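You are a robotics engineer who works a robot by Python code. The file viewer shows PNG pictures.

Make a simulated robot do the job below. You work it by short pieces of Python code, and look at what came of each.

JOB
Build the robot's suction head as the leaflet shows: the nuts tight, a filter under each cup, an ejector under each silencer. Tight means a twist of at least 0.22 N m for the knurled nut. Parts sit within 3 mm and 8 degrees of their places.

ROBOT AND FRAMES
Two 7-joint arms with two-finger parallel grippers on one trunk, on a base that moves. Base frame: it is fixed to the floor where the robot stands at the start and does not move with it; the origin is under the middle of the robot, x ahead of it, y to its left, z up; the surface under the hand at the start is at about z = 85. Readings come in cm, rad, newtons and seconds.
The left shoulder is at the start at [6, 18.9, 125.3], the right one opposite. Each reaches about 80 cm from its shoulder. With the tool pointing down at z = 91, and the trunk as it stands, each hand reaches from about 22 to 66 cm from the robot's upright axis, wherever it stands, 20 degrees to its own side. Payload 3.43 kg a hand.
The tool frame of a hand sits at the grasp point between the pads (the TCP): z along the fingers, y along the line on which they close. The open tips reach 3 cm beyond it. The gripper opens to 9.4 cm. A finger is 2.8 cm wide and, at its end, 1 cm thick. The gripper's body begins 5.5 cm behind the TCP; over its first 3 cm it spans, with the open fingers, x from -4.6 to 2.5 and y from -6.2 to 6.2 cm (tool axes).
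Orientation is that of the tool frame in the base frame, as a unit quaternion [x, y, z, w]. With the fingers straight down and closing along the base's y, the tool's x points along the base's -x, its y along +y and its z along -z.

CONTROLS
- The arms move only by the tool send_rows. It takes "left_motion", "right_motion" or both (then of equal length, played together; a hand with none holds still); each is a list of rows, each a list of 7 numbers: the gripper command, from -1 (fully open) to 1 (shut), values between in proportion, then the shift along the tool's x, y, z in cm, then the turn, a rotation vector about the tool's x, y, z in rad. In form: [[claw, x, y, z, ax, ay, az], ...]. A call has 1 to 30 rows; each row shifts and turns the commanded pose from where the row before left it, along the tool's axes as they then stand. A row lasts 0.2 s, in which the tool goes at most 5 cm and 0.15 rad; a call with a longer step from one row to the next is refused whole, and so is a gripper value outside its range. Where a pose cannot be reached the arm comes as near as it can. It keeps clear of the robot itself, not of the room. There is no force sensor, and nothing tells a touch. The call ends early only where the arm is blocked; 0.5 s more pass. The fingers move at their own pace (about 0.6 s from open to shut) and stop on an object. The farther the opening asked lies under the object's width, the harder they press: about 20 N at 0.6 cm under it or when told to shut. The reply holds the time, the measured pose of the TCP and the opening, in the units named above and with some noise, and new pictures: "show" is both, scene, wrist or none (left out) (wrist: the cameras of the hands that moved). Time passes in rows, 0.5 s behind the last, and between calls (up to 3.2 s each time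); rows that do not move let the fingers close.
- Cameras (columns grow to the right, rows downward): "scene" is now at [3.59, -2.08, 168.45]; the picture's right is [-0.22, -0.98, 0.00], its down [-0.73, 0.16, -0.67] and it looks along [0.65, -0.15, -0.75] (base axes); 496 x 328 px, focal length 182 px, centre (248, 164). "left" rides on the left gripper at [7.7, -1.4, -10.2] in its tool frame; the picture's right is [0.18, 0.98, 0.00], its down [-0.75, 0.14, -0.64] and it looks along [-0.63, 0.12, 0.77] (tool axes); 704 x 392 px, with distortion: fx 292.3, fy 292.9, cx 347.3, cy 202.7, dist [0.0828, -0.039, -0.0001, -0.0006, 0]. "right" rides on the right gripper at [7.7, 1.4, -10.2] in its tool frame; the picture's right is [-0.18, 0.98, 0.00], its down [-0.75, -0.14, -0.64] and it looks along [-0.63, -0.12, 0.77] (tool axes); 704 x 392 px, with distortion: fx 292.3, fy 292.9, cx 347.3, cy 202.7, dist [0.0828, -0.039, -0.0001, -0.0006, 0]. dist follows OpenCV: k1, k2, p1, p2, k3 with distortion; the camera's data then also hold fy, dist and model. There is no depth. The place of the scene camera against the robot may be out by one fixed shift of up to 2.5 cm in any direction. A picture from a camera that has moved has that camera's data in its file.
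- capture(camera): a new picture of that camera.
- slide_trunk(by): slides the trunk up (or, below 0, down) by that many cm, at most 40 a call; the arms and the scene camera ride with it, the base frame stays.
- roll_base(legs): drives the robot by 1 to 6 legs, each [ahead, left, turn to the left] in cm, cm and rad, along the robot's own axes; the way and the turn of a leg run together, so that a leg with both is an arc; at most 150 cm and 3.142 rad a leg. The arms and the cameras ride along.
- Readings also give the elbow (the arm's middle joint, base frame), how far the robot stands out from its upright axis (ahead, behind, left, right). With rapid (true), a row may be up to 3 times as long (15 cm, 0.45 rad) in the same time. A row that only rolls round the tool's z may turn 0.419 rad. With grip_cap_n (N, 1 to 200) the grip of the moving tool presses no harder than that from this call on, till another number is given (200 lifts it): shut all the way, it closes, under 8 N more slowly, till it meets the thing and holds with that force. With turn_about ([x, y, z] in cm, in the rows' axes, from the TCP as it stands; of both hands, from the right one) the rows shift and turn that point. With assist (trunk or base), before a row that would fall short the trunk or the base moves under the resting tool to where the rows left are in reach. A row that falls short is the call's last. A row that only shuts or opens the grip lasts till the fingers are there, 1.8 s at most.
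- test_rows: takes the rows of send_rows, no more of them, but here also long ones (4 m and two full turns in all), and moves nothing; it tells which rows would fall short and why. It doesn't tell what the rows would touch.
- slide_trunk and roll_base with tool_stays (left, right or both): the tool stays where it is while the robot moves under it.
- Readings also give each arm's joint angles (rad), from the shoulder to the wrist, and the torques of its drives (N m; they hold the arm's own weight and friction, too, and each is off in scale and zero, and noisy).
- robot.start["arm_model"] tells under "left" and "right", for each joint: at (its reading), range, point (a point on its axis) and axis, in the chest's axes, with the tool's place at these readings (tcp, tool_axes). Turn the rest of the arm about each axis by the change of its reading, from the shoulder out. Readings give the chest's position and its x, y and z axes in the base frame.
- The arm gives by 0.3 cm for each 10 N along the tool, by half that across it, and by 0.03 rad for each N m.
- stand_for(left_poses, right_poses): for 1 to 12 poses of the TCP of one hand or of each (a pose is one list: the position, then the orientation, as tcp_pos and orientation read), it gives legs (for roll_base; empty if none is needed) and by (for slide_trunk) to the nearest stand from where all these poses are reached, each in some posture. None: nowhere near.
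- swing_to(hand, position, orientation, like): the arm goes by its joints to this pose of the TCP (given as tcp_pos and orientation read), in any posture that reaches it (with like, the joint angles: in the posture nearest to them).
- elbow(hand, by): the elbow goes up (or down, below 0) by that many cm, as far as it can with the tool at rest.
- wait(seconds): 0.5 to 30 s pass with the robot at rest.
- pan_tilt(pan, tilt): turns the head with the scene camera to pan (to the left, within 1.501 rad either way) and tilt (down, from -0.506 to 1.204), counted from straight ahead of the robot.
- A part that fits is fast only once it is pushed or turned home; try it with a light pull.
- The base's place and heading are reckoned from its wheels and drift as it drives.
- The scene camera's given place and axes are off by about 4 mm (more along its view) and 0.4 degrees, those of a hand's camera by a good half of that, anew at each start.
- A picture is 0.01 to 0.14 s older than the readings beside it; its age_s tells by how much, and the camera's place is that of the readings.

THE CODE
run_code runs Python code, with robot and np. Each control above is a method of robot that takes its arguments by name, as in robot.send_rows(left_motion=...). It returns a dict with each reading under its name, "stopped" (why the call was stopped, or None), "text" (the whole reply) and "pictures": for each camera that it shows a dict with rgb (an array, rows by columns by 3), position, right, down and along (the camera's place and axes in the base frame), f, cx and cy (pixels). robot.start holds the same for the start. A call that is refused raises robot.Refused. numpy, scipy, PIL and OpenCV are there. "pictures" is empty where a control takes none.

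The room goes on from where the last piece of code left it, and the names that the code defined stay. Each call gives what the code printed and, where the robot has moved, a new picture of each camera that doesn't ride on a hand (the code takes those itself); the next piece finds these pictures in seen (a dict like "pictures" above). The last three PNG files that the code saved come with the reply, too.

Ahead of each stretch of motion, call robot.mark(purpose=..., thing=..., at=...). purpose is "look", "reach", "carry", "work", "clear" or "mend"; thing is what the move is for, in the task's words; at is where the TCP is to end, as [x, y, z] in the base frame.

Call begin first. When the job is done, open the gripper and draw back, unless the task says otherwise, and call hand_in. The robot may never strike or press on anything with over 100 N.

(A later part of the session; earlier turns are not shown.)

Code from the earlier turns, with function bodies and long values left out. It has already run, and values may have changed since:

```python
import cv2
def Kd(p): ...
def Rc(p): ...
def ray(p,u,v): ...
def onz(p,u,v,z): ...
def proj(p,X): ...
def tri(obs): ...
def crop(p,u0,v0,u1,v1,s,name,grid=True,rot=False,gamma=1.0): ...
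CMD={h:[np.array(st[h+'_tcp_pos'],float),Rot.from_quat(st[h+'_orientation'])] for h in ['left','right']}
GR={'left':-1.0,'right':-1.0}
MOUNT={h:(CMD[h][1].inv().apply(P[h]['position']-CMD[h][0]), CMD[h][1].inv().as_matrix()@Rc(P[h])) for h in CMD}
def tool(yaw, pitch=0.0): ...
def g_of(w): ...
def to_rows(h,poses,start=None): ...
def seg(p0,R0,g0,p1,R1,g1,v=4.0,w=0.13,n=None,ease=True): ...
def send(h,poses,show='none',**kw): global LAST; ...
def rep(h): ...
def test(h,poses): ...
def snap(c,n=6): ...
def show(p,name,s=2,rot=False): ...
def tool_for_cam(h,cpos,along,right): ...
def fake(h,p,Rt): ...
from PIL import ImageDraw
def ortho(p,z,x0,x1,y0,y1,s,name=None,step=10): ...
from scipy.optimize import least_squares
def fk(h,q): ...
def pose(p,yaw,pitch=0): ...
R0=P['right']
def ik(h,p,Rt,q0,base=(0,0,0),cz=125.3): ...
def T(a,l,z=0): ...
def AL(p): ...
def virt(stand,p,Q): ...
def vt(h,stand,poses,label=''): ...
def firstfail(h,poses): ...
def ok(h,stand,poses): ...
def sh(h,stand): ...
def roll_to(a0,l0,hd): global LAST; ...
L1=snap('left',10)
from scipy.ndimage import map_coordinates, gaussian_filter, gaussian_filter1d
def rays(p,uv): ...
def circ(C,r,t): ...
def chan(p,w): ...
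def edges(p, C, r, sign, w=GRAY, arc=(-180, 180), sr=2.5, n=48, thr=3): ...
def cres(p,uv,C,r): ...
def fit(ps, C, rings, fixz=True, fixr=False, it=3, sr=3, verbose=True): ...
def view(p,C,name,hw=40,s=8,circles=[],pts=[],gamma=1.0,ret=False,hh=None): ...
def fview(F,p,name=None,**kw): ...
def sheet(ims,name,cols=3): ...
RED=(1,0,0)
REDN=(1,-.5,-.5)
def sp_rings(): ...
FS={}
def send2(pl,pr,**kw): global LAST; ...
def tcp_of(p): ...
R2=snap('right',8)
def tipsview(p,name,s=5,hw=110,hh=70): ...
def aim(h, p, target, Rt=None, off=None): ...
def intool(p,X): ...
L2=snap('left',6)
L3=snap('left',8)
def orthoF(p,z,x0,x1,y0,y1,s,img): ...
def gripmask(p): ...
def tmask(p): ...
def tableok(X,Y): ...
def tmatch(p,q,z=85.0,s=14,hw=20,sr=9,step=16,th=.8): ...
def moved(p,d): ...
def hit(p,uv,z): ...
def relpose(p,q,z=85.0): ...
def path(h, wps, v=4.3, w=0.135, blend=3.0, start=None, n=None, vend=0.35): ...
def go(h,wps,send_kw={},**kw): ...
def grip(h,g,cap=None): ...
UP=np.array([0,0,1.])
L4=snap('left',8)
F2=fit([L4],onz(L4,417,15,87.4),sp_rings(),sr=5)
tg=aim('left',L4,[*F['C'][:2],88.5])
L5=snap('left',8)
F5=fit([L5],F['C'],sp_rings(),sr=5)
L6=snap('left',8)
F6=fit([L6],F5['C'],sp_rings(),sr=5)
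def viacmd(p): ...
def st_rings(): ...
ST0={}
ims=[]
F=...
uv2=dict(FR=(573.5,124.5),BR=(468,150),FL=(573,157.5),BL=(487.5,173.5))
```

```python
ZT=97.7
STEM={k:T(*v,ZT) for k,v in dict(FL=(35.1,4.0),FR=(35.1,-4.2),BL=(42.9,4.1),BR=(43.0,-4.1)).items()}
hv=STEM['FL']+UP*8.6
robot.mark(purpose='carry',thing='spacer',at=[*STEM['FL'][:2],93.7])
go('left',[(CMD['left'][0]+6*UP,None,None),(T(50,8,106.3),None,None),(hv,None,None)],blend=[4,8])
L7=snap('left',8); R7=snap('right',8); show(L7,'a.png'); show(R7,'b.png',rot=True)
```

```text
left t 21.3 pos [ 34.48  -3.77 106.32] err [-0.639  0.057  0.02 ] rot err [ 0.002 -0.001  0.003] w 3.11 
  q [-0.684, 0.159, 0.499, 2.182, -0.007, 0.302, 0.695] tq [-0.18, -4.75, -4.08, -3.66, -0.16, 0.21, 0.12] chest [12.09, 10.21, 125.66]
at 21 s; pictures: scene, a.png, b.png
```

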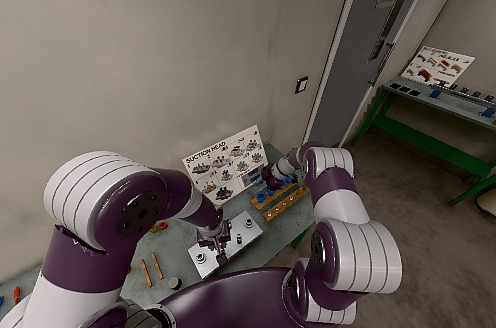

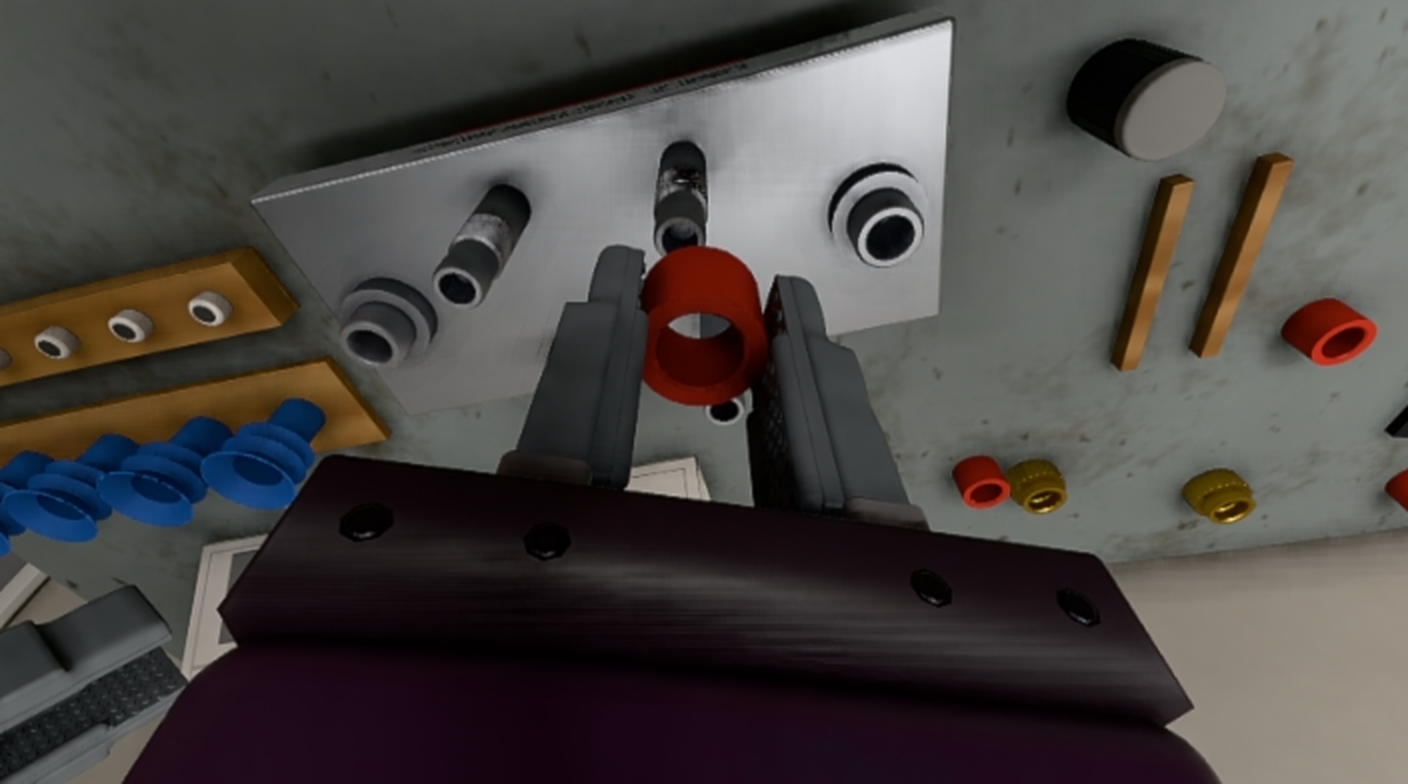

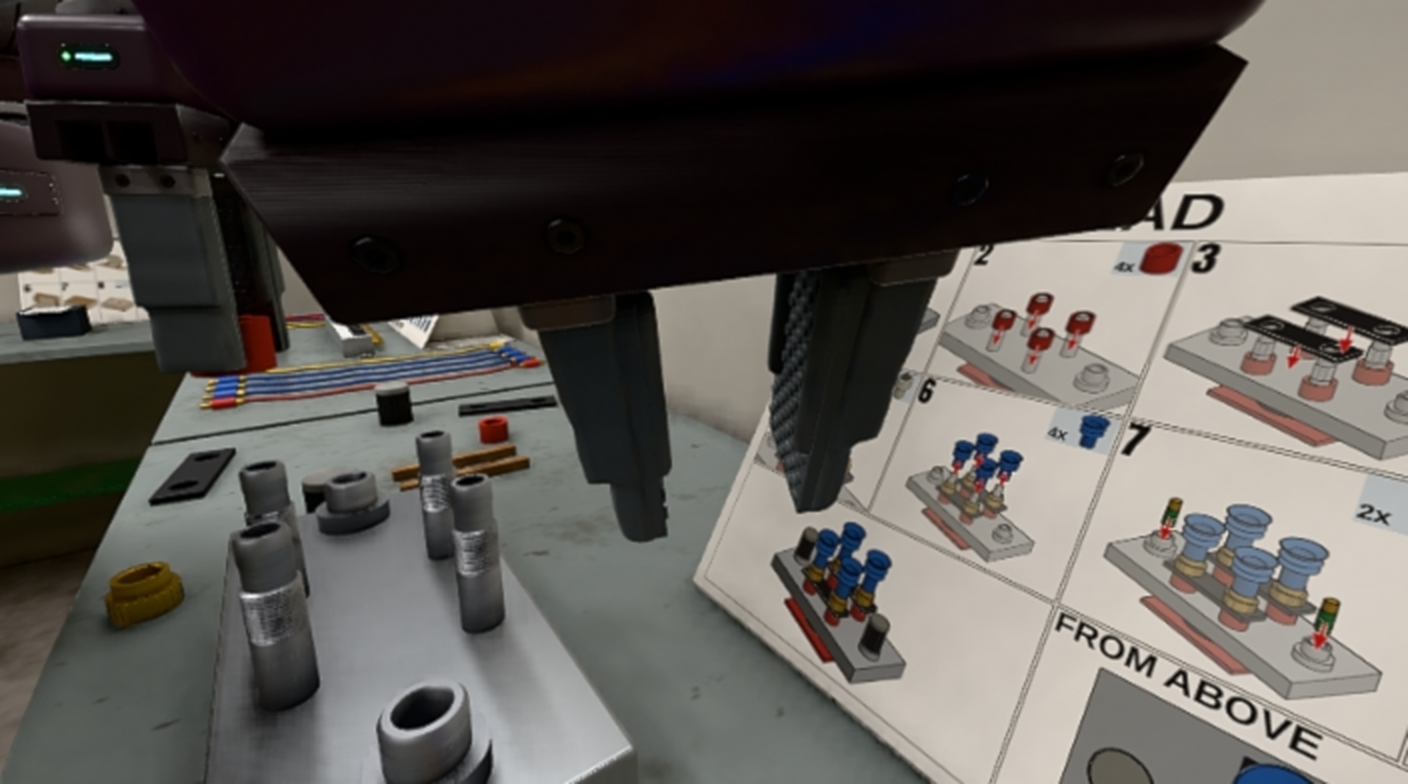

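```python
crop(L7,160,50,490,220,4,'a.png')
print(tri([(L7,230,143.5),(R7,573.5,125)]),tri([(L7,340.5,117),(R7,573,158)]),tri([(L7,445,118),(R7,529,151.5)]),tri([(L7,185,171.5),(R7,492,37)]),tri([(L7,362,204.5),(R7,487.5,174)]))
print(tcp_of(L7)[0])
```

```text
(array([ 33.391, -12.131,  97.855]), [0.07081629051953656, 0.07081629051956456]) (array([35.084, -4.267, 97.874]), [0.16187180252039207, 0.1618718025203947]) (array([40.626,  2.48 , 93.377]), [0.07613439769619842, 0.07613439769618893]) (array([ 35.384, -20.674,  93.316]), [0.1568440506867178, 0.15684405068670684]) (array([42.606, -6.072, 97.928]), [0.1208886846138822, 0.12088868461387721])
[ 34.704  -3.742 106.375]
at 21 s; pictures: a.png
```

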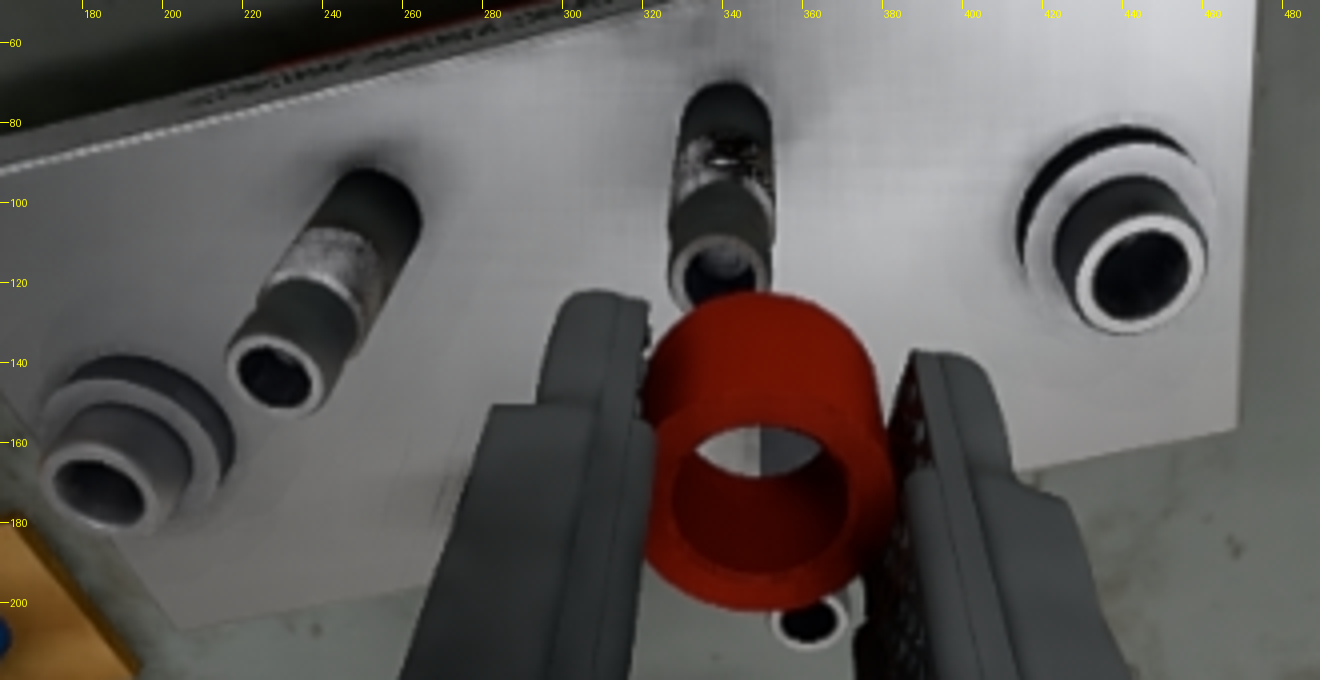

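```python
PM=dict(x=38.05,y=-9.03,yaw=-0.225,zt=97.85,sa=7.8,sl=8.2,pl=11.9,dzp=-4.5,dzf=-6.6,dzb=-7.5,ri=.62,ro=.83,rb=1.0,pi=.93,po=1.3,pf=2.05)
def ppos(m,k,dz=0):
    u,v={'FL':(-m['sa']/2,m['sl']/2),'FR':(-m['sa']/2,-m['sl']/2),'BL':(m['sa']/2,m['sl']/2),'BR':(m['sa']/2,-m['sl']/2),'PL':(0,m['pl']),'PR':(0,-m['pl'])}[k]
    c,s=np.cos(m['yaw']),np.sin(m['yaw']); return np.array([m['x']+c*u-s*v,m['y']+s*u+c*v,m['zt']+dz])
STK=['FL','FR','BL','BR']
RINGS=[(k,None,'ri',1,(50,310)) for k in STK]+[(k,None,'ro',-1,(-75,75)) for k in STK]+[(k,'dzb','rb',1,(-65,65)) for k in STK]
RINGS+=[(k,'dzp','pi',1,(-180,180)) for k in ['PL','PR']]+[(k,'dzp','po',-1,(-70,70)) for k in ['PL','PR']]+[(k,'dzf','pf',-1,(-60,60)) for k in ['PL','PR']]+[(k,'dzb','pf',1,(-60,60)) for k in ['PL','PR']]
def ring(m,g): return ppos(m,g[0],m[g[1]] if g[1] else 0),m[g[2]]
def freemask(p):
    a=gaussian_filter(p['rgb'].astype(np.float32),(.7,.7,0)); sat=(a.max(2)-a.min(2))/(a.mean(2)+10)
    m=cv2.erode((sat<.45).astype(np.uint8),np.ones((5,5),np.uint8))
    if p['name'] in CMD: m&=gripmask(p)
    if 'mask' in p: m&=p['mask']
    return m
def getE(p,q,m,rings,sr):
    M=freemask(p); E=[]
    for g in rings:
        C,r=ring(m,g); c=proj(q,C)[0]
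        if (C-q['position'])@q['along']<5 or not(-20<c[0]<724 and -20<c[1]<412): continue
        uv=edges(q,C,r,g[3],arc=g[4],sr=sr,thr=4,n=36)
        if len(uv): uv=uv[M[np.round(uv[:,1]).astype(int),np.round(uv[:,0]).astype(int)]>0]
        if len(uv)>3: E.append((g,uv))
    return E
def bundle(ps,m,free,sig,d0=None,srs=(4,2.5,1.5,1.2),rings=None):
    m=dict(m); D=np.zeros((len(ps),6)) if d0 is None else np.array(d0,float); sig=np.array(sig,float)
    for sr in srs:
        EE=[getE(p,moved(p,d),m,rings[i] if rings else RINGS,sr) for i,(p,d) in enumerate(zip(ps,D))]
        def un(x): mm=dict(m); mm.update(zip(free,x)); return mm,x[len(free):].reshape(-1,6)
        def fr(x):
            mm,DD=un(x); return [np.concatenate([cres(moved(p,d),uv,*ring(mm,g)) for g,uv in E]+[np.zeros(0)]) for p,d,E in zip(ps,DD,EE)]
        def f(x):
            r=np.concatenate(fr(x)); r=np.sign(r)*np.sqrt(2*np.log1p((r/.3)**2/2))*.45
            return np.r_[r,(un(x)[1]/sig).ravel()]
        x0=np.r_[[m[k] for k in free],D.ravel()]
        s=least_squares(f,x0,x_scale=np.r_[[.05 if k=='yaw' else 1 for k in free],np.tile([1,1,1,.05,.05,.05],len(ps))],max_nfev=25); m,D=un(s.x)
    print([(len(r),round(float(np.median(np.abs(r))),2)) for r in fr(s.x)])
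    return m,D,EE
def pview(p,d,m,E,name,box=None,s=4):
    q=moved(p,d); uv=np.concatenate([e[1] for e in E]); 
    u0,v0,u1,v1=box or (max(int(uv[:,0].min())-15,0),max(int(uv[:,1].min())-15,0),min(int(uv[:,0].max())+15,704),min(int(uv[:,1].max())+15,392))
    im=crop(p,u0,v0,u1,v1,s,'_t.jpg'); D=ImageDraw.Draw(im)
    for g in RINGS:
        for a in (proj(q,circ(*ring(m,g),np.linspace(0,2*np.pi,37)))-[u0,v0]+.5)*s: D.point([a[0],a[1]],fill=(0,255,0))
    for a in (uv-[u0,v0]+.5)*s: D.ellipse([a[0]-1,a[1]-1,a[0]+1,a[1]+1],fill=(255,0,255))
    if name: im.save(name)
    return im
R0['name']='right'; R0['w']=9.4
def pnp0(p,m,obs):
    s=least_squares(lambda d:np.r_[np.concatenate([proj(moved(p,d),ppos(m,k,m['dzp'] if k[0]=='P' else 0))[0]-uv for k,uv in obs.items()]),d[:3]/1.,d[3:]/.01],np.zeros(6)); return s.x
d0=[pnp0(L7,PM,dict(FR=(228.5,143.3),FL=(339.5,117.5),PL=(445,118),PR=(184.5,172),BL=(361.5,204.5))),
    pnp0(R7,PM,dict(FR=(573.5,125),FL=(573,158),PL=(529,151.5),PR=(492,37),BL=(487.5,174),BR=(468,150.5))),
    pnp0(R0,PM,dict(FR=(350.7,84),FL=(447.5,84),BR=(349,163),BL=(428.7,163.5),PL=(505,108.5),PR=(273,106)))]
print(np.array(d0))
sg=[.2,.2,.2,.004,.004,.004]
PM,D,EE=bundle([L7,R7,R0],PM,list(PM),[sg,sg,[2,2,.2,.004,.004,.05]],d0)
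print({k:round(float(v),3) for k,v in PM.items()}); print(D)
pview(L7,D[0],PM,EE[0],'a.png'); pview(R7,D[1],PM,EE[1],'b.png',s=6); pview(R0,D[2],PM,EE[2],'c.png');
```

```text
[[ 0.145  0.23   0.119 -0.003  0.001 -0.002]
 [-0.206  0.091 -0.043 -0.     0.001 -0.004]
 [-0.14   0.229 -0.062 -0.    -0.003 -0.019]]
[(220, 0.1), (283, 0.17), (270, 0.1)]
{'x': 38.005, 'y': -9.285, 'yaw': -0.221, 'zt': 98.027, 'sa': 7.658, 'sl': 8.07, 'pl': 11.885, 'dzp': -4.43, 'dzf': -12172.458, 'dzb': -7.452, 'ri': 0.6, 'ro': 0.81, 'rb': 0.977, 'pi': 0.957, 'po': 1.27, 'pf': 1.979}
[[ 0.055 -0.003  0.157 -0.005 -0.001  0.001]
 [-0.054  0.004 -0.09   0.002  0.     0.   ]
 [-0.077 -0.106 -0.066  0.002 -0.    -0.018]]
at 21 s; pictures: a.png, b.png, c.png
```

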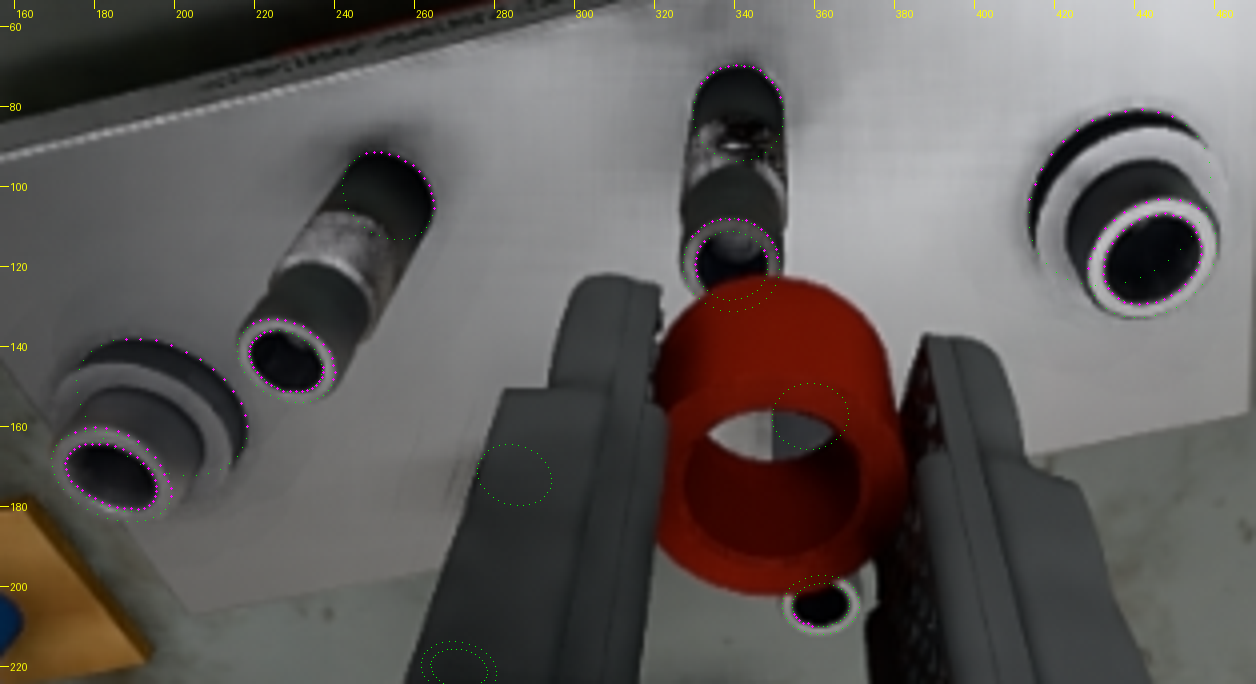

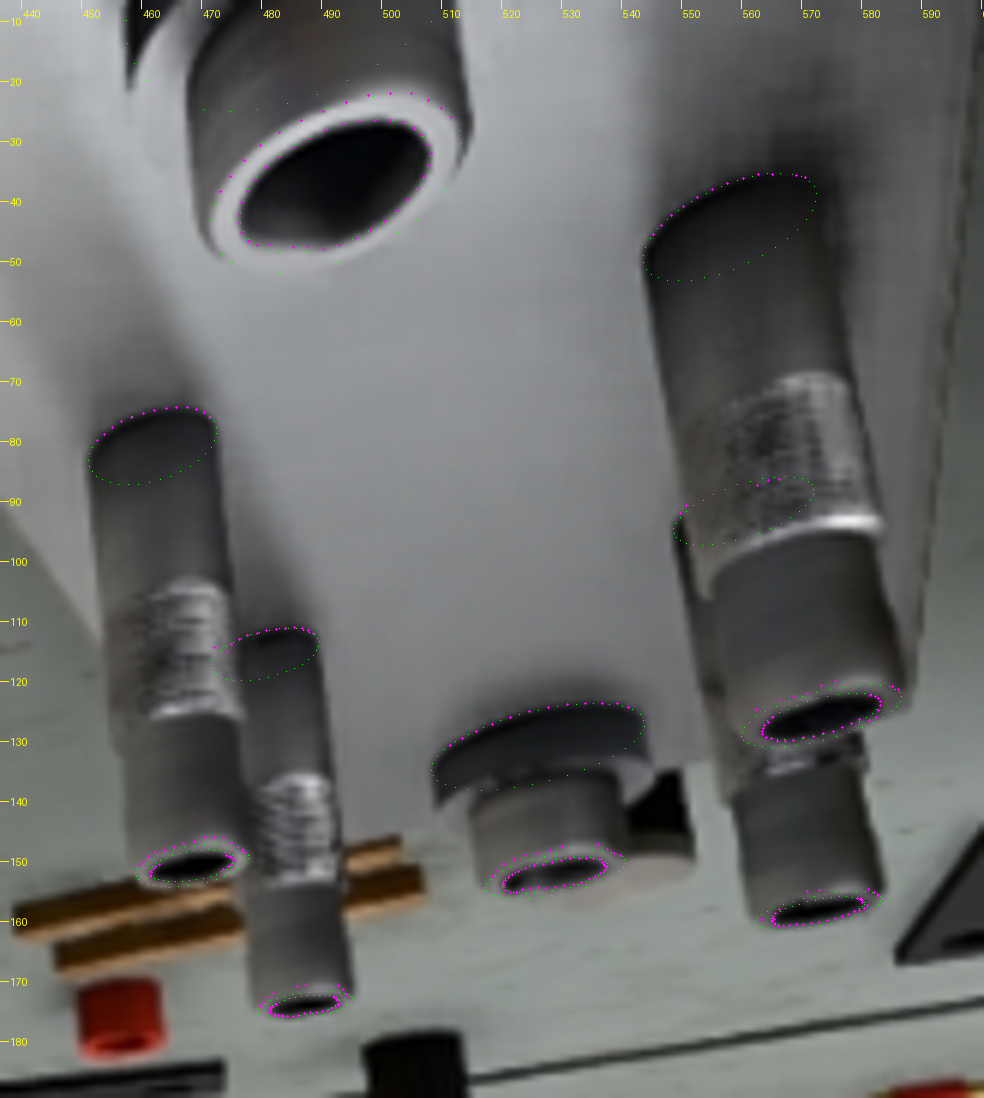

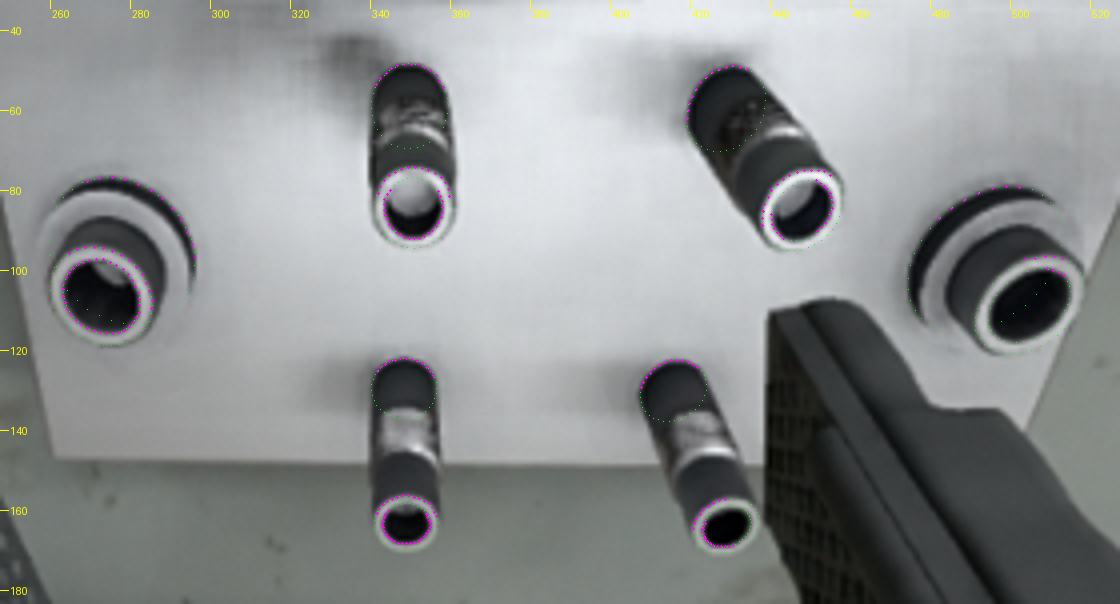

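```python
PM['dzf']=-6.25
PM,D,EE=bundle([L7,R7,R0],PM,list(PM),[sg,sg,[2,2,.2,.004,.004,.05]],D,srs=(2.5,1.5,1.2))
print({k:round(float(v),3) for k,v in PM.items()}); print(D)
DL={'left':D[0].copy(),'right':D[1].copy()}
def locate(p,name=None,rings=None,srs=(5,2.5,1.2),sig=None):
    h=p['name']; m,Dd,E=bundle([p],PM,[],[sig or [.3,.3,.3,.005,.005,.005]],[DL[h]*[.7,.7,.7,.5,.5,.5]],srs=srs,rings=[rings or RINGS]); print(' corr',Dd[0][:3],Dd[0][3:]*1000)
    if name: pview(p,Dd[0],PM,E[0],name)
    q=moved(p,Dd[0]); q['E']=E[0]; q['d']=Dd[0]; return q
def held(q,c,rings,**kw):
    t,Q=tcp_of(q); F=fit([q],t+Q.apply(c),rings,verbose=False,**kw); c2=intool(q,F['C']); print(' held',c2,'r',F['r'],'mad %.2f'%F['mad']); return F,c2
SPH=[dict(r=1.045,sign=1,w=RED),dict(r=1.6,sign=-1,w=REDN,arc=(150,210))]
Q7=moved(L7,D[0])
F,cS=held(Q7,[0,.17,1.2],SPH[:1],sr=3)
dl=ppos(PM,'FL')+UP*(2.4+.35)-F['C']; print(dl)
go('left',[(CMD['left'][0]+dl,None,None)],v=2.5)
L8=snap('left',8); R8=snap('right',8); Q8=locate(L8,'a.png'); F,c=held(Q8,cS,SPH[:1]); print('off',F['C']-UP*2.4-ppos(PM,'FL'))
crop(R8,520,100,640,230,7,'b.png',rot=True,grid=False)
```

```text
[(243, 0.1), (291, 0.17), (290, 0.1)]
{'x': 38.0, 'y': -9.279, 'yaw': -0.221, 'zt': 98.015, 'sa': 7.659, 'sl': 8.072, 'pl': 11.888, 'dzp': -4.43, 'dzf': -6.299, 'dzb': -7.445, 'ri': 0.6, 'ro': 0.81, 'rb': 0.982, 'pi': 0.957, 'po': 1.269, 'pf': 1.993}
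[[ 0.057 -0.003  0.157 -0.005 -0.     0.001]
 [-0.056  0.004 -0.09   0.002  0.     0.   ]
 [-0.082 -0.103 -0.066  0.003  0.    -0.018]]
 held [0.028 0.158 1.2  ] r [1.063] mad 0.30
[ 0.311 -0.86  -4.583]
left t 23.0 pos [ 35.32  -4.64 101.76] err [-0.11   0.047  0.043] rot err [ 0.002 -0.001  0.003] w 3.11 
  q [-0.668, 0.3, 0.569, 2.093, -0.014, 0.18, 0.686] tq [-0.57, -5.86, -4.08, -2.41, -0.24, 0.28, 0.17] chest [12.09, 10.19, 125.66]
[(201, 0.12)]
 corr [0.244 0.084 0.065] [-3.346 -1.465  0.931]
 held [-0.003  0.161  1.2  ] r [1.043] mad 0.10
off [ 0.389 -0.094  0.357]
at 23 s; pictures: scene, a.png, b.png
```

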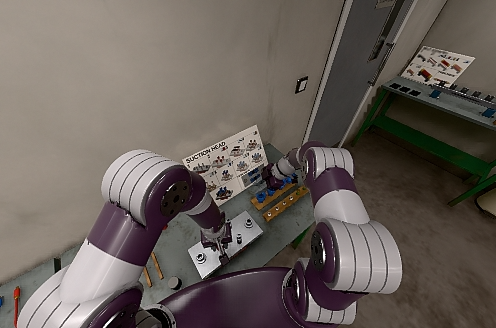

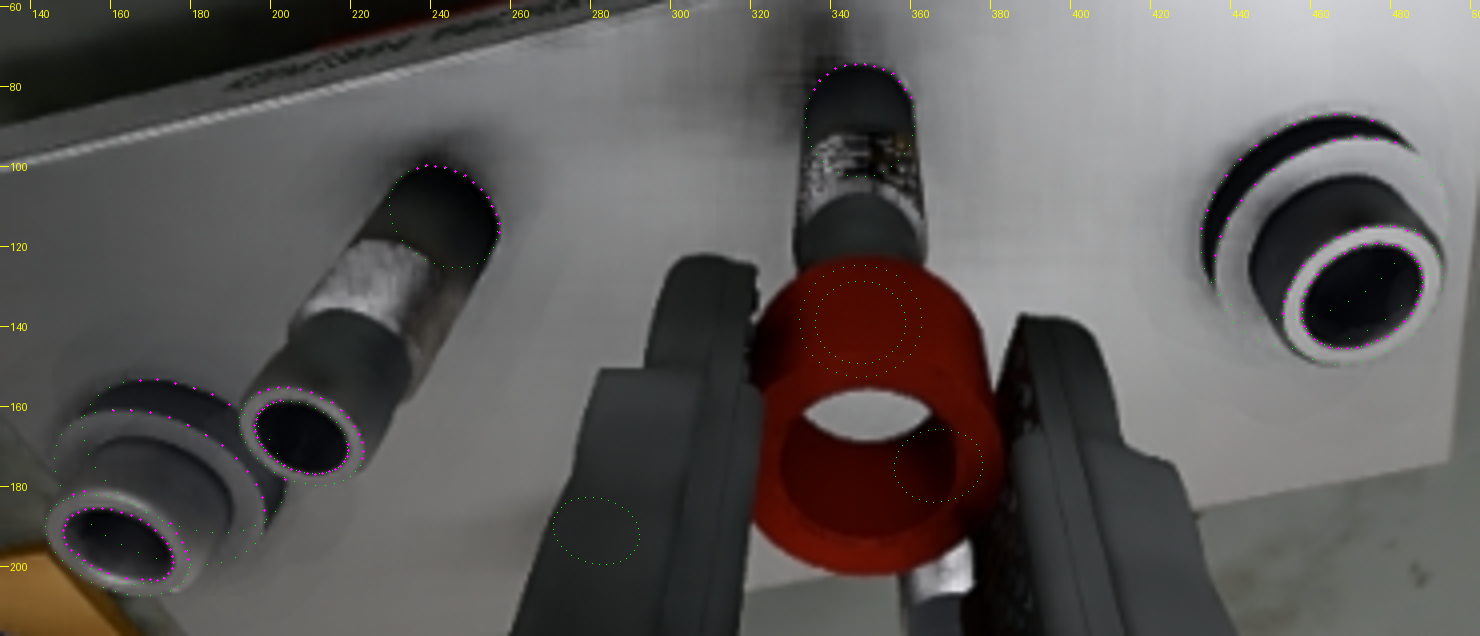

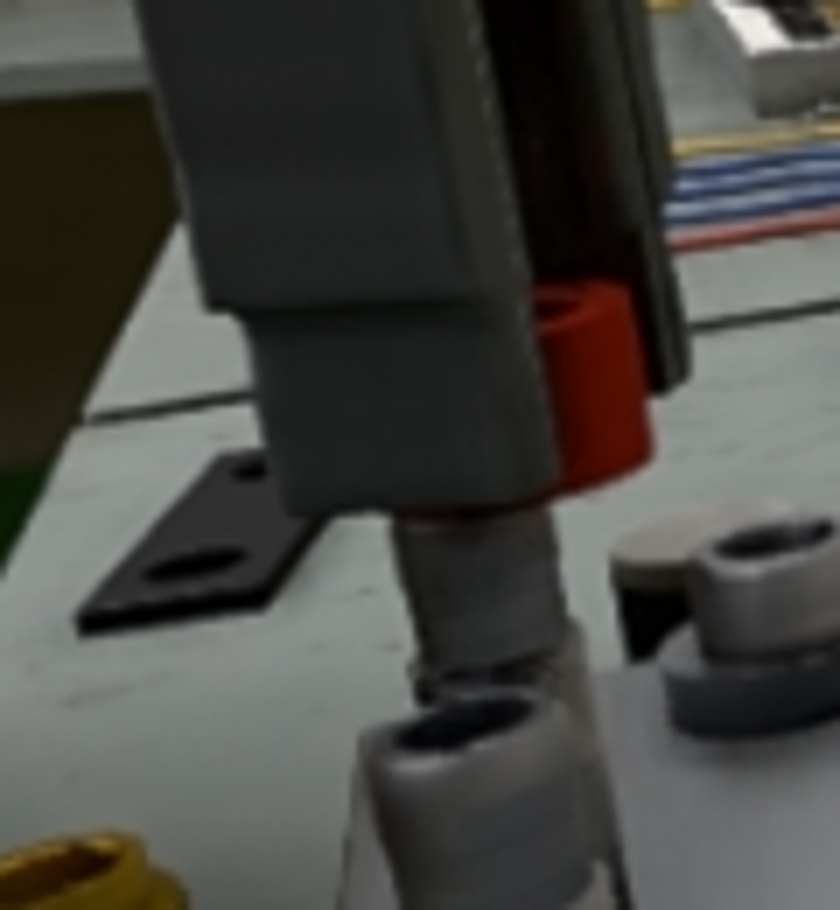

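```python
QR8=moved(R8,DL['right'])
view(QR8,F['C']-UP*2,'b.png',hw=45,s=10,circles=[(F['C'],1.6),(F['C']-2.4*UP,1.6),(ppos(PM,'FL'),.81)])
off=F['C']-UP*2.4-ppos(PM,'FL')
def nudge(h,d,n=2,**kw):
    p0,Q=CMD[h]; return send(h,[(p0+np.array(d)*(i+1)/n,Q,GR[h]) for i in range(n)],**kw)
nudge('left',[-off[0],-off[1],0])
L9=snap('left',8); Q9=locate(L9,'a.png'); F,c=held(Q9,cS,SPH[:1]); print('off',F['C']-UP*2.4-ppos(PM,'FL'),tcp_of(L9)[0]-tcp_of(L8)[0])
```

```text
left t 23.8 pos [ 35.02  -4.78 101.8 ] err [-0.021 -0.187  0.083] rot err [ 0.002 -0.001  0.003] w 3.11 
  q [-0.681, 0.3, 0.571, 2.094, -0.017, 0.178, 0.702] tq [-0.55, -5.48, -4.63, -2.67, -0.11, 0.18, 0.1] chest [12.08, 10.18, 125.66]
[(191, 0.11)]
 corr [0.231 0.044 0.122] [-3.521 -1.054  1.319]
 held [-0.002  0.162  1.2  ] r [1.043] mad 0.10
off [ 0.046 -0.082  0.309] [-0.328  0.05  -0.102]
at 24 s; pictures: scene, b.png, a.png
```

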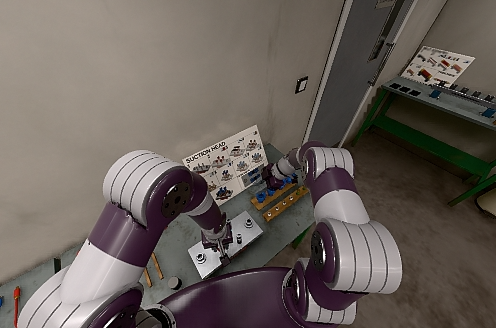

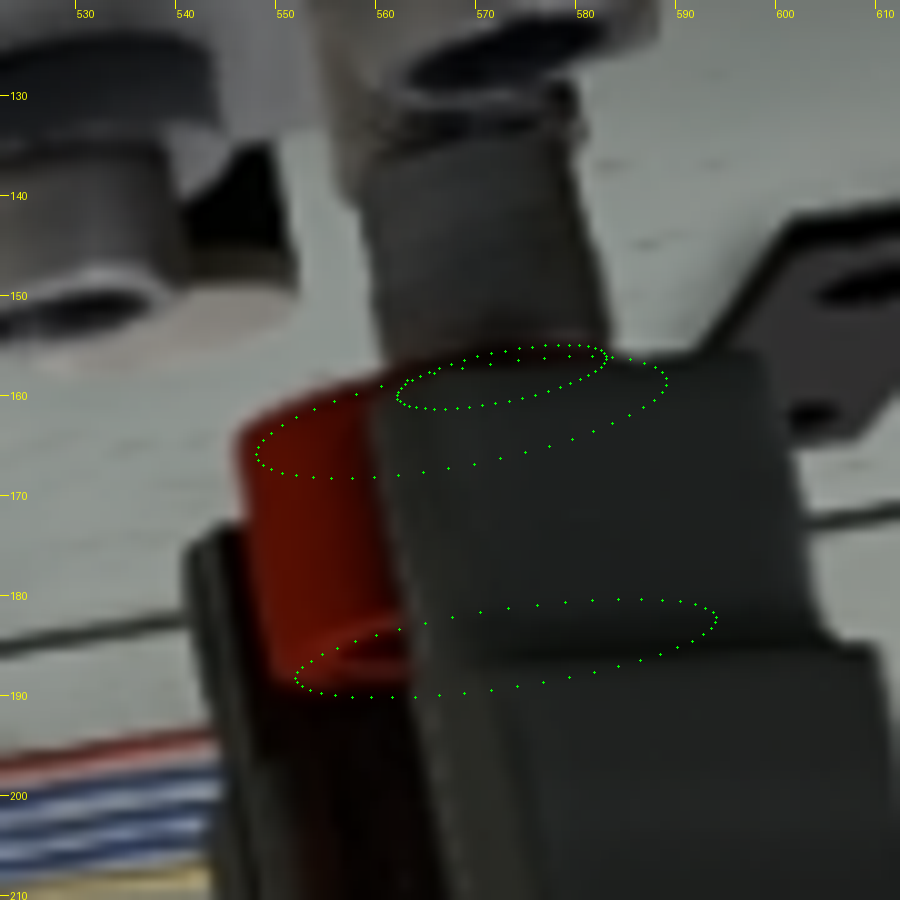

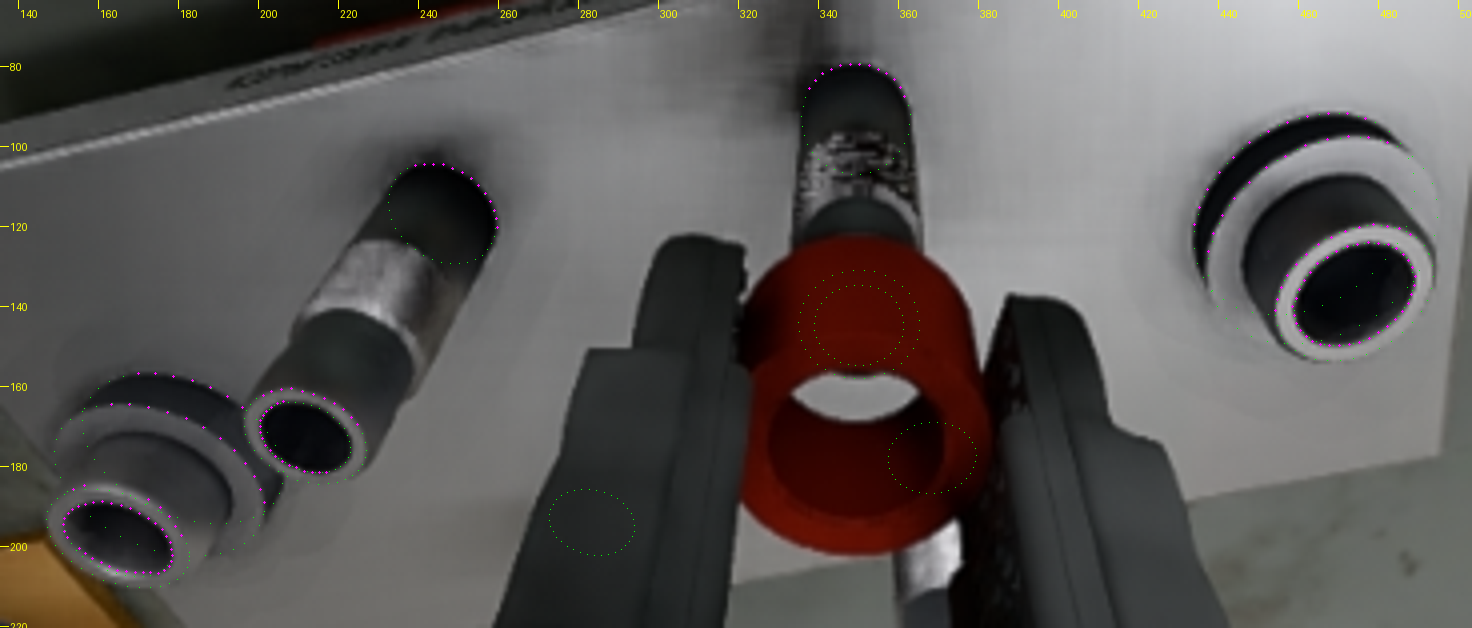

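```python
p0=CMD['left'][0].copy(); Q=CMD['left'][1]
send('left',[(p0+[-.1,.09,-.2],Q,1),(p0+[-.1,.09,-.7],Q,1),(p0+[-.1,.09,-1.3],Q,1)])
L10=snap('left',8); R10=snap('right',8); Q10=locate(L10,'a.png'); F,c=held(Q10,cS,SPH[:1]); print('off',F['C']-UP*2.4-ppos(PM,'FL'),tcp_of(L10)[0]-tcp_of(L9)[0])
view(moved(R10,DL['right']),F['C']-UP*2,'b.png',hw=45,s=10,circles=[(F['C'],1.6),(F['C']-2.4*UP,1.6),(ppos(PM,'FL'),.81)]);
```

```text
left t 24.8 pos [ 34.79  -4.71 100.46] err [-0.151 -0.207  0.043] rot err [ 0.002 -0.001  0.003] w 3.11 
  q [-0.686, 0.335, 0.593, 2.075, -0.021, 0.14, 0.709] tq [-0.79, -6.38, -4.36, -1.86, -0.1, 0.05, 0.12] chest [12.1, 10.16, 125.66]
[(181, 0.11)]
 corr [0.257 0.056 0.075] [-3.416 -1.149 -0.258]
 held [-0.007  0.164  1.2  ] r [1.037] mad 0.10
off [-0.065 -0.065 -1.047] [-0.137  0.015 -1.31 ]
at 25 s; pictures: scene, a.png, b.png
```

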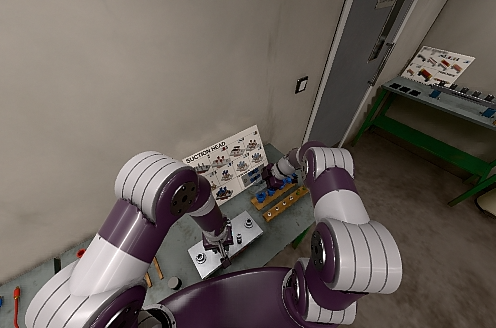

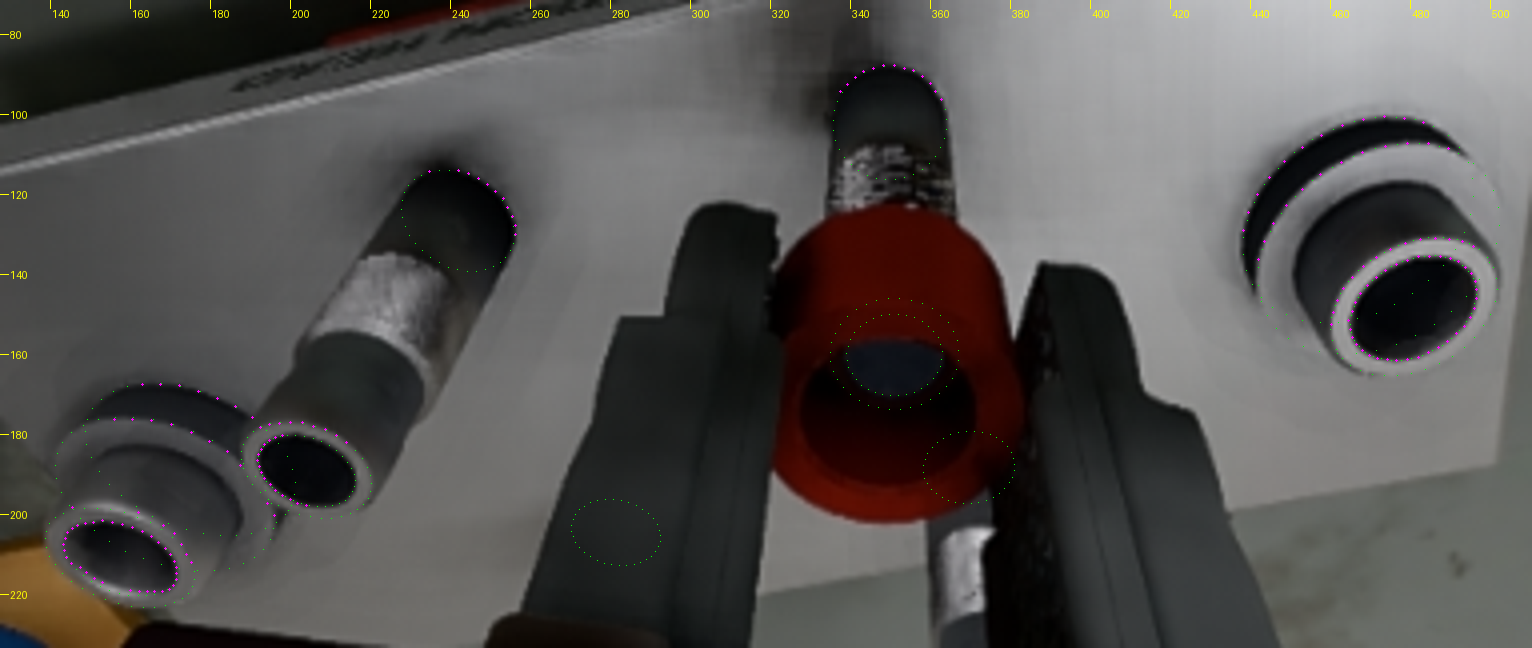

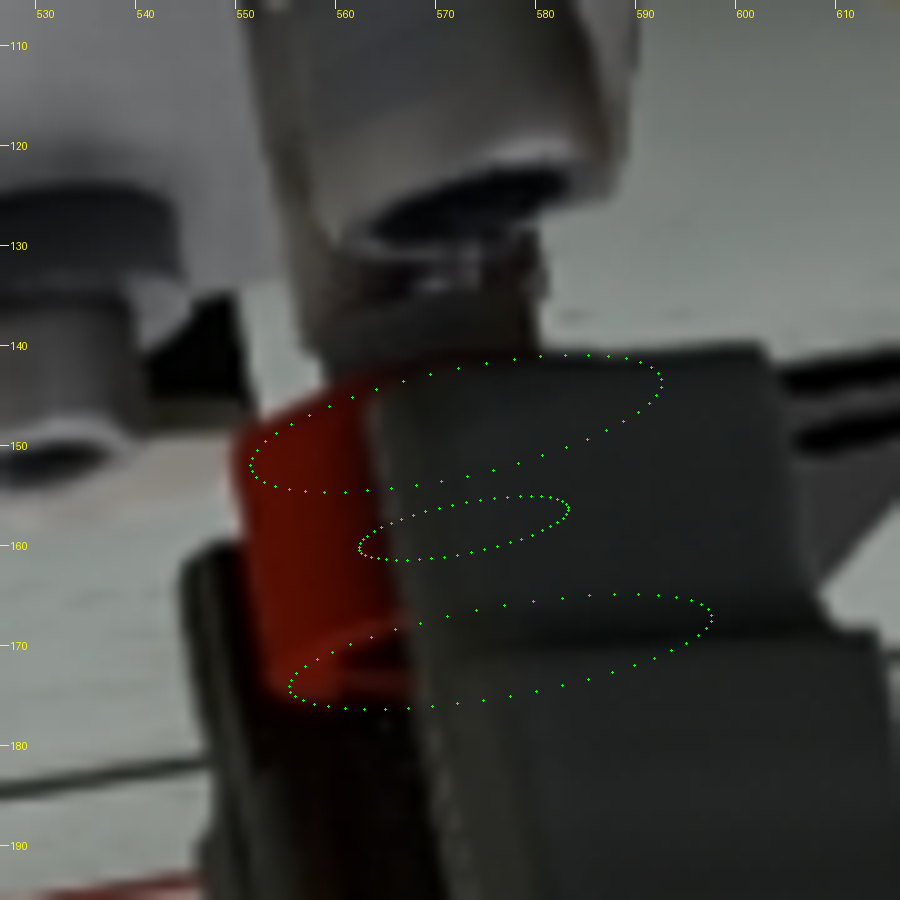

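```python
go('left',[(CMD['left'][0]+[0,.06,-6.2],None,None)],v=1.7)
L11=snap('left',8); R11=snap('right',8); Q11=locate(L11,'a.png'); F,c=held(Q11,cS,SPH[:1]); print('off',F['C']-UP*2.4-ppos(PM,'FL',PM['dzb']),tcp_of(L11)[0]-tcp_of(L10)[0])
view(moved(R11,DL['right']),F['C']-UP*1,'b.png',hw=55,s=9,circles=[(F['C'],1.6),(F['C']-2.4*UP,1.6),(ppos(PM,'FL'),.81)]);
```

```text
left t 26.4 pos [34.78 -4.36 94.42] err [-0.161  0.083  0.203] rot err [0.    0.    0.003] w 3.11 
  q [-0.682, 0.464, 0.723, 1.944, -0.077, 0.009, 0.764] tq [-0.55, -5.58, -3.53, 0.21, -0.09, 0.83, 0.1] chest [11.93, 10.17, 124.97]
[(112, 0.21)]
 corr [ 0.254  0.045 -0.057] [-7.23   2.14  -1.131]
 held [0.024 0.231 1.2  ] r [1.042] mad 0.23
off [-0.093  0.231  0.254] [-0.     0.287 -6.002]
at 26 s; pictures: scene, a.png, b.png
```

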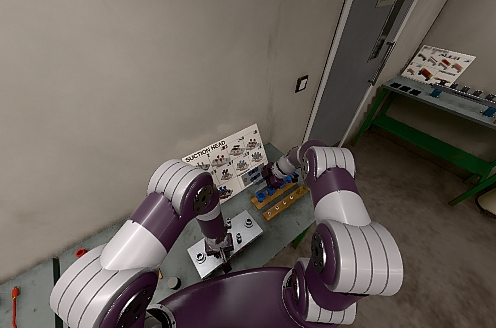

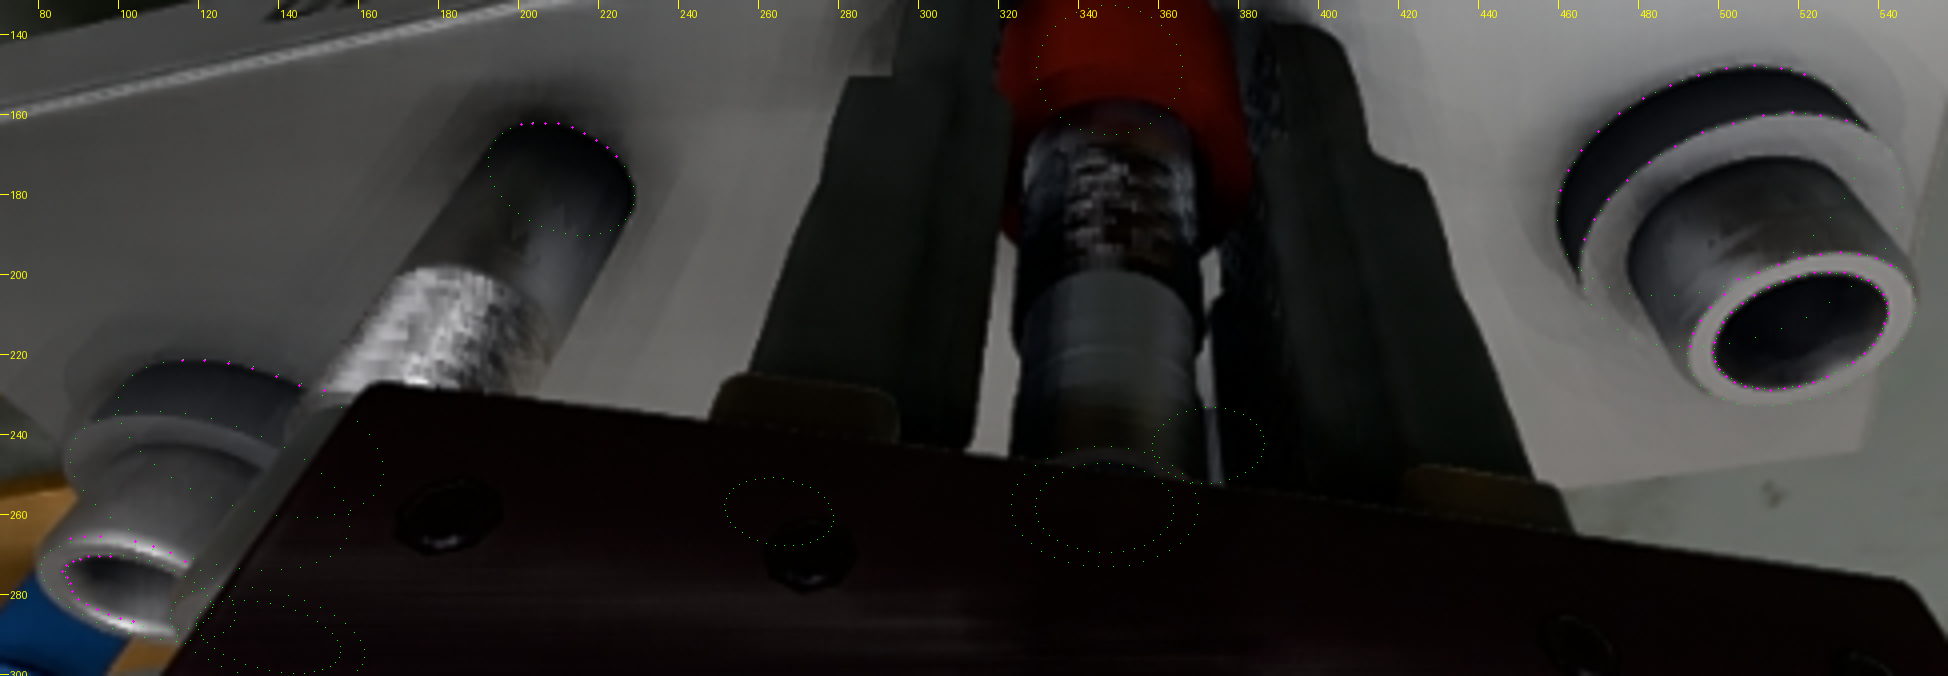

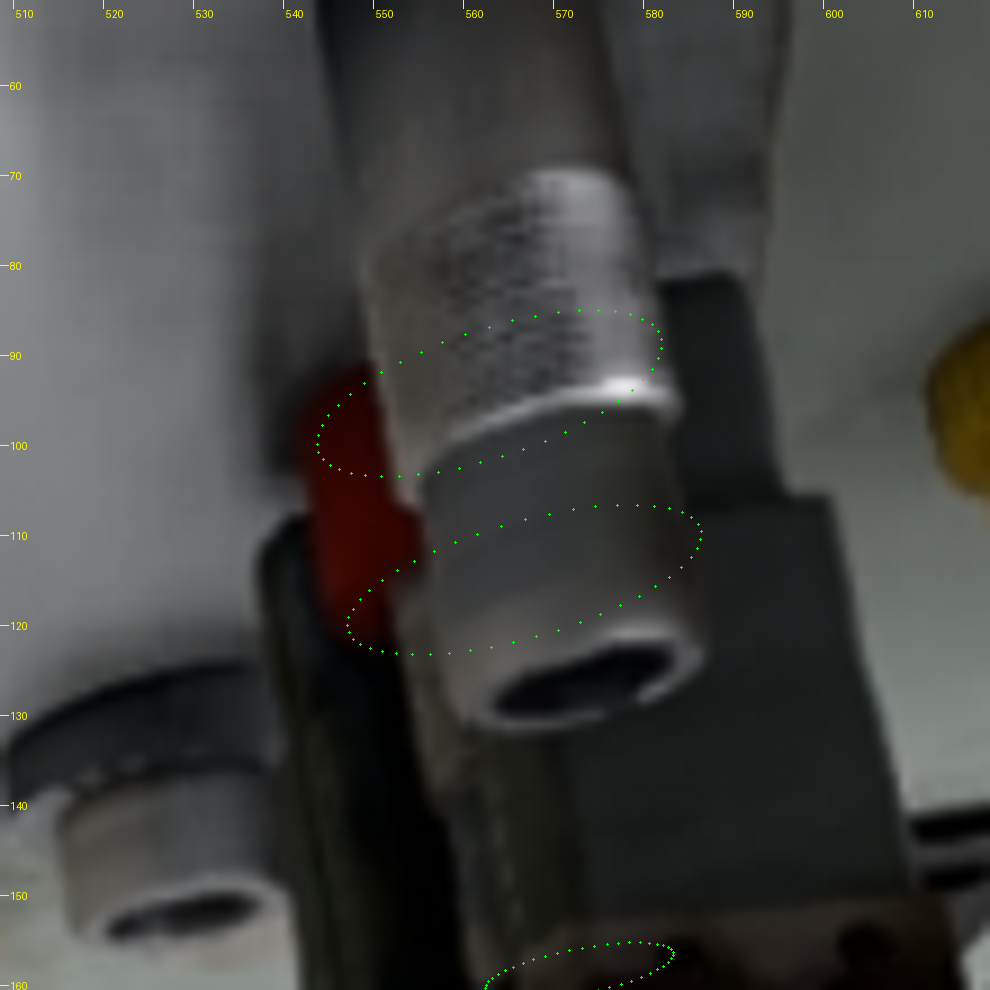

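```python
YEL=(.5,.5,-.6)
def nut_rings(): return [dict(r=1.1,sign=1,w=RED),dict(r=1.5,sign=-1,w=RED,arc=(-80,80))]
Fn=fit([L1,L4],onz(L1,450,94.5,87.8),nut_rings(),fixz=False,sr=5); sheet([fview(Fn,L1,hw=50,s=6),fview(Fn,L4,hw=50,s=6)],'b.png')
d=Fn['C']-FS['s2']['C']; an=np.arctan2(d[1],d[0]); print(an,np.linalg.norm(d[:2]))
Y2=an-np.radians(13)
grip('left',g_of(4.8))
c=FS['s2']['C']
robot.mark(purpose='clear',thing='spacer',at=(CMD['left'][0]+9*UP).tolist())
pp=path('left',[(CMD['left'][0]+UP*9.5,None,None),(T(52,12,103.5),tool(.3),g_of(5.2)),([c[0],c[1],94],tool(Y2),g_of(5.2))],blend=[2,6])
print(len(pp)); test('left',pp)
```

```text
fit [69.09   8.434 86.902] AL [65.537 23.439] r [1.105 1.429] n 130 mad 0.18
0.973999857004557 4.510742087571458
left t 26.9 pos [34.74 -4.35 94.29] err [-0.201  0.093  0.073] rot err [0.    0.    0.003] w 4.79 
  q [-0.679, 0.463, 0.724, 1.944, -0.079, 0.01, 0.764] tq [-1.05, -6.75, -3.5, -1.77, -0.17, 0.27, 0.19] chest [12.1, 10.06, 124.92]
15
every row is in reach
at 27 s; pictures: scene, b.png
```

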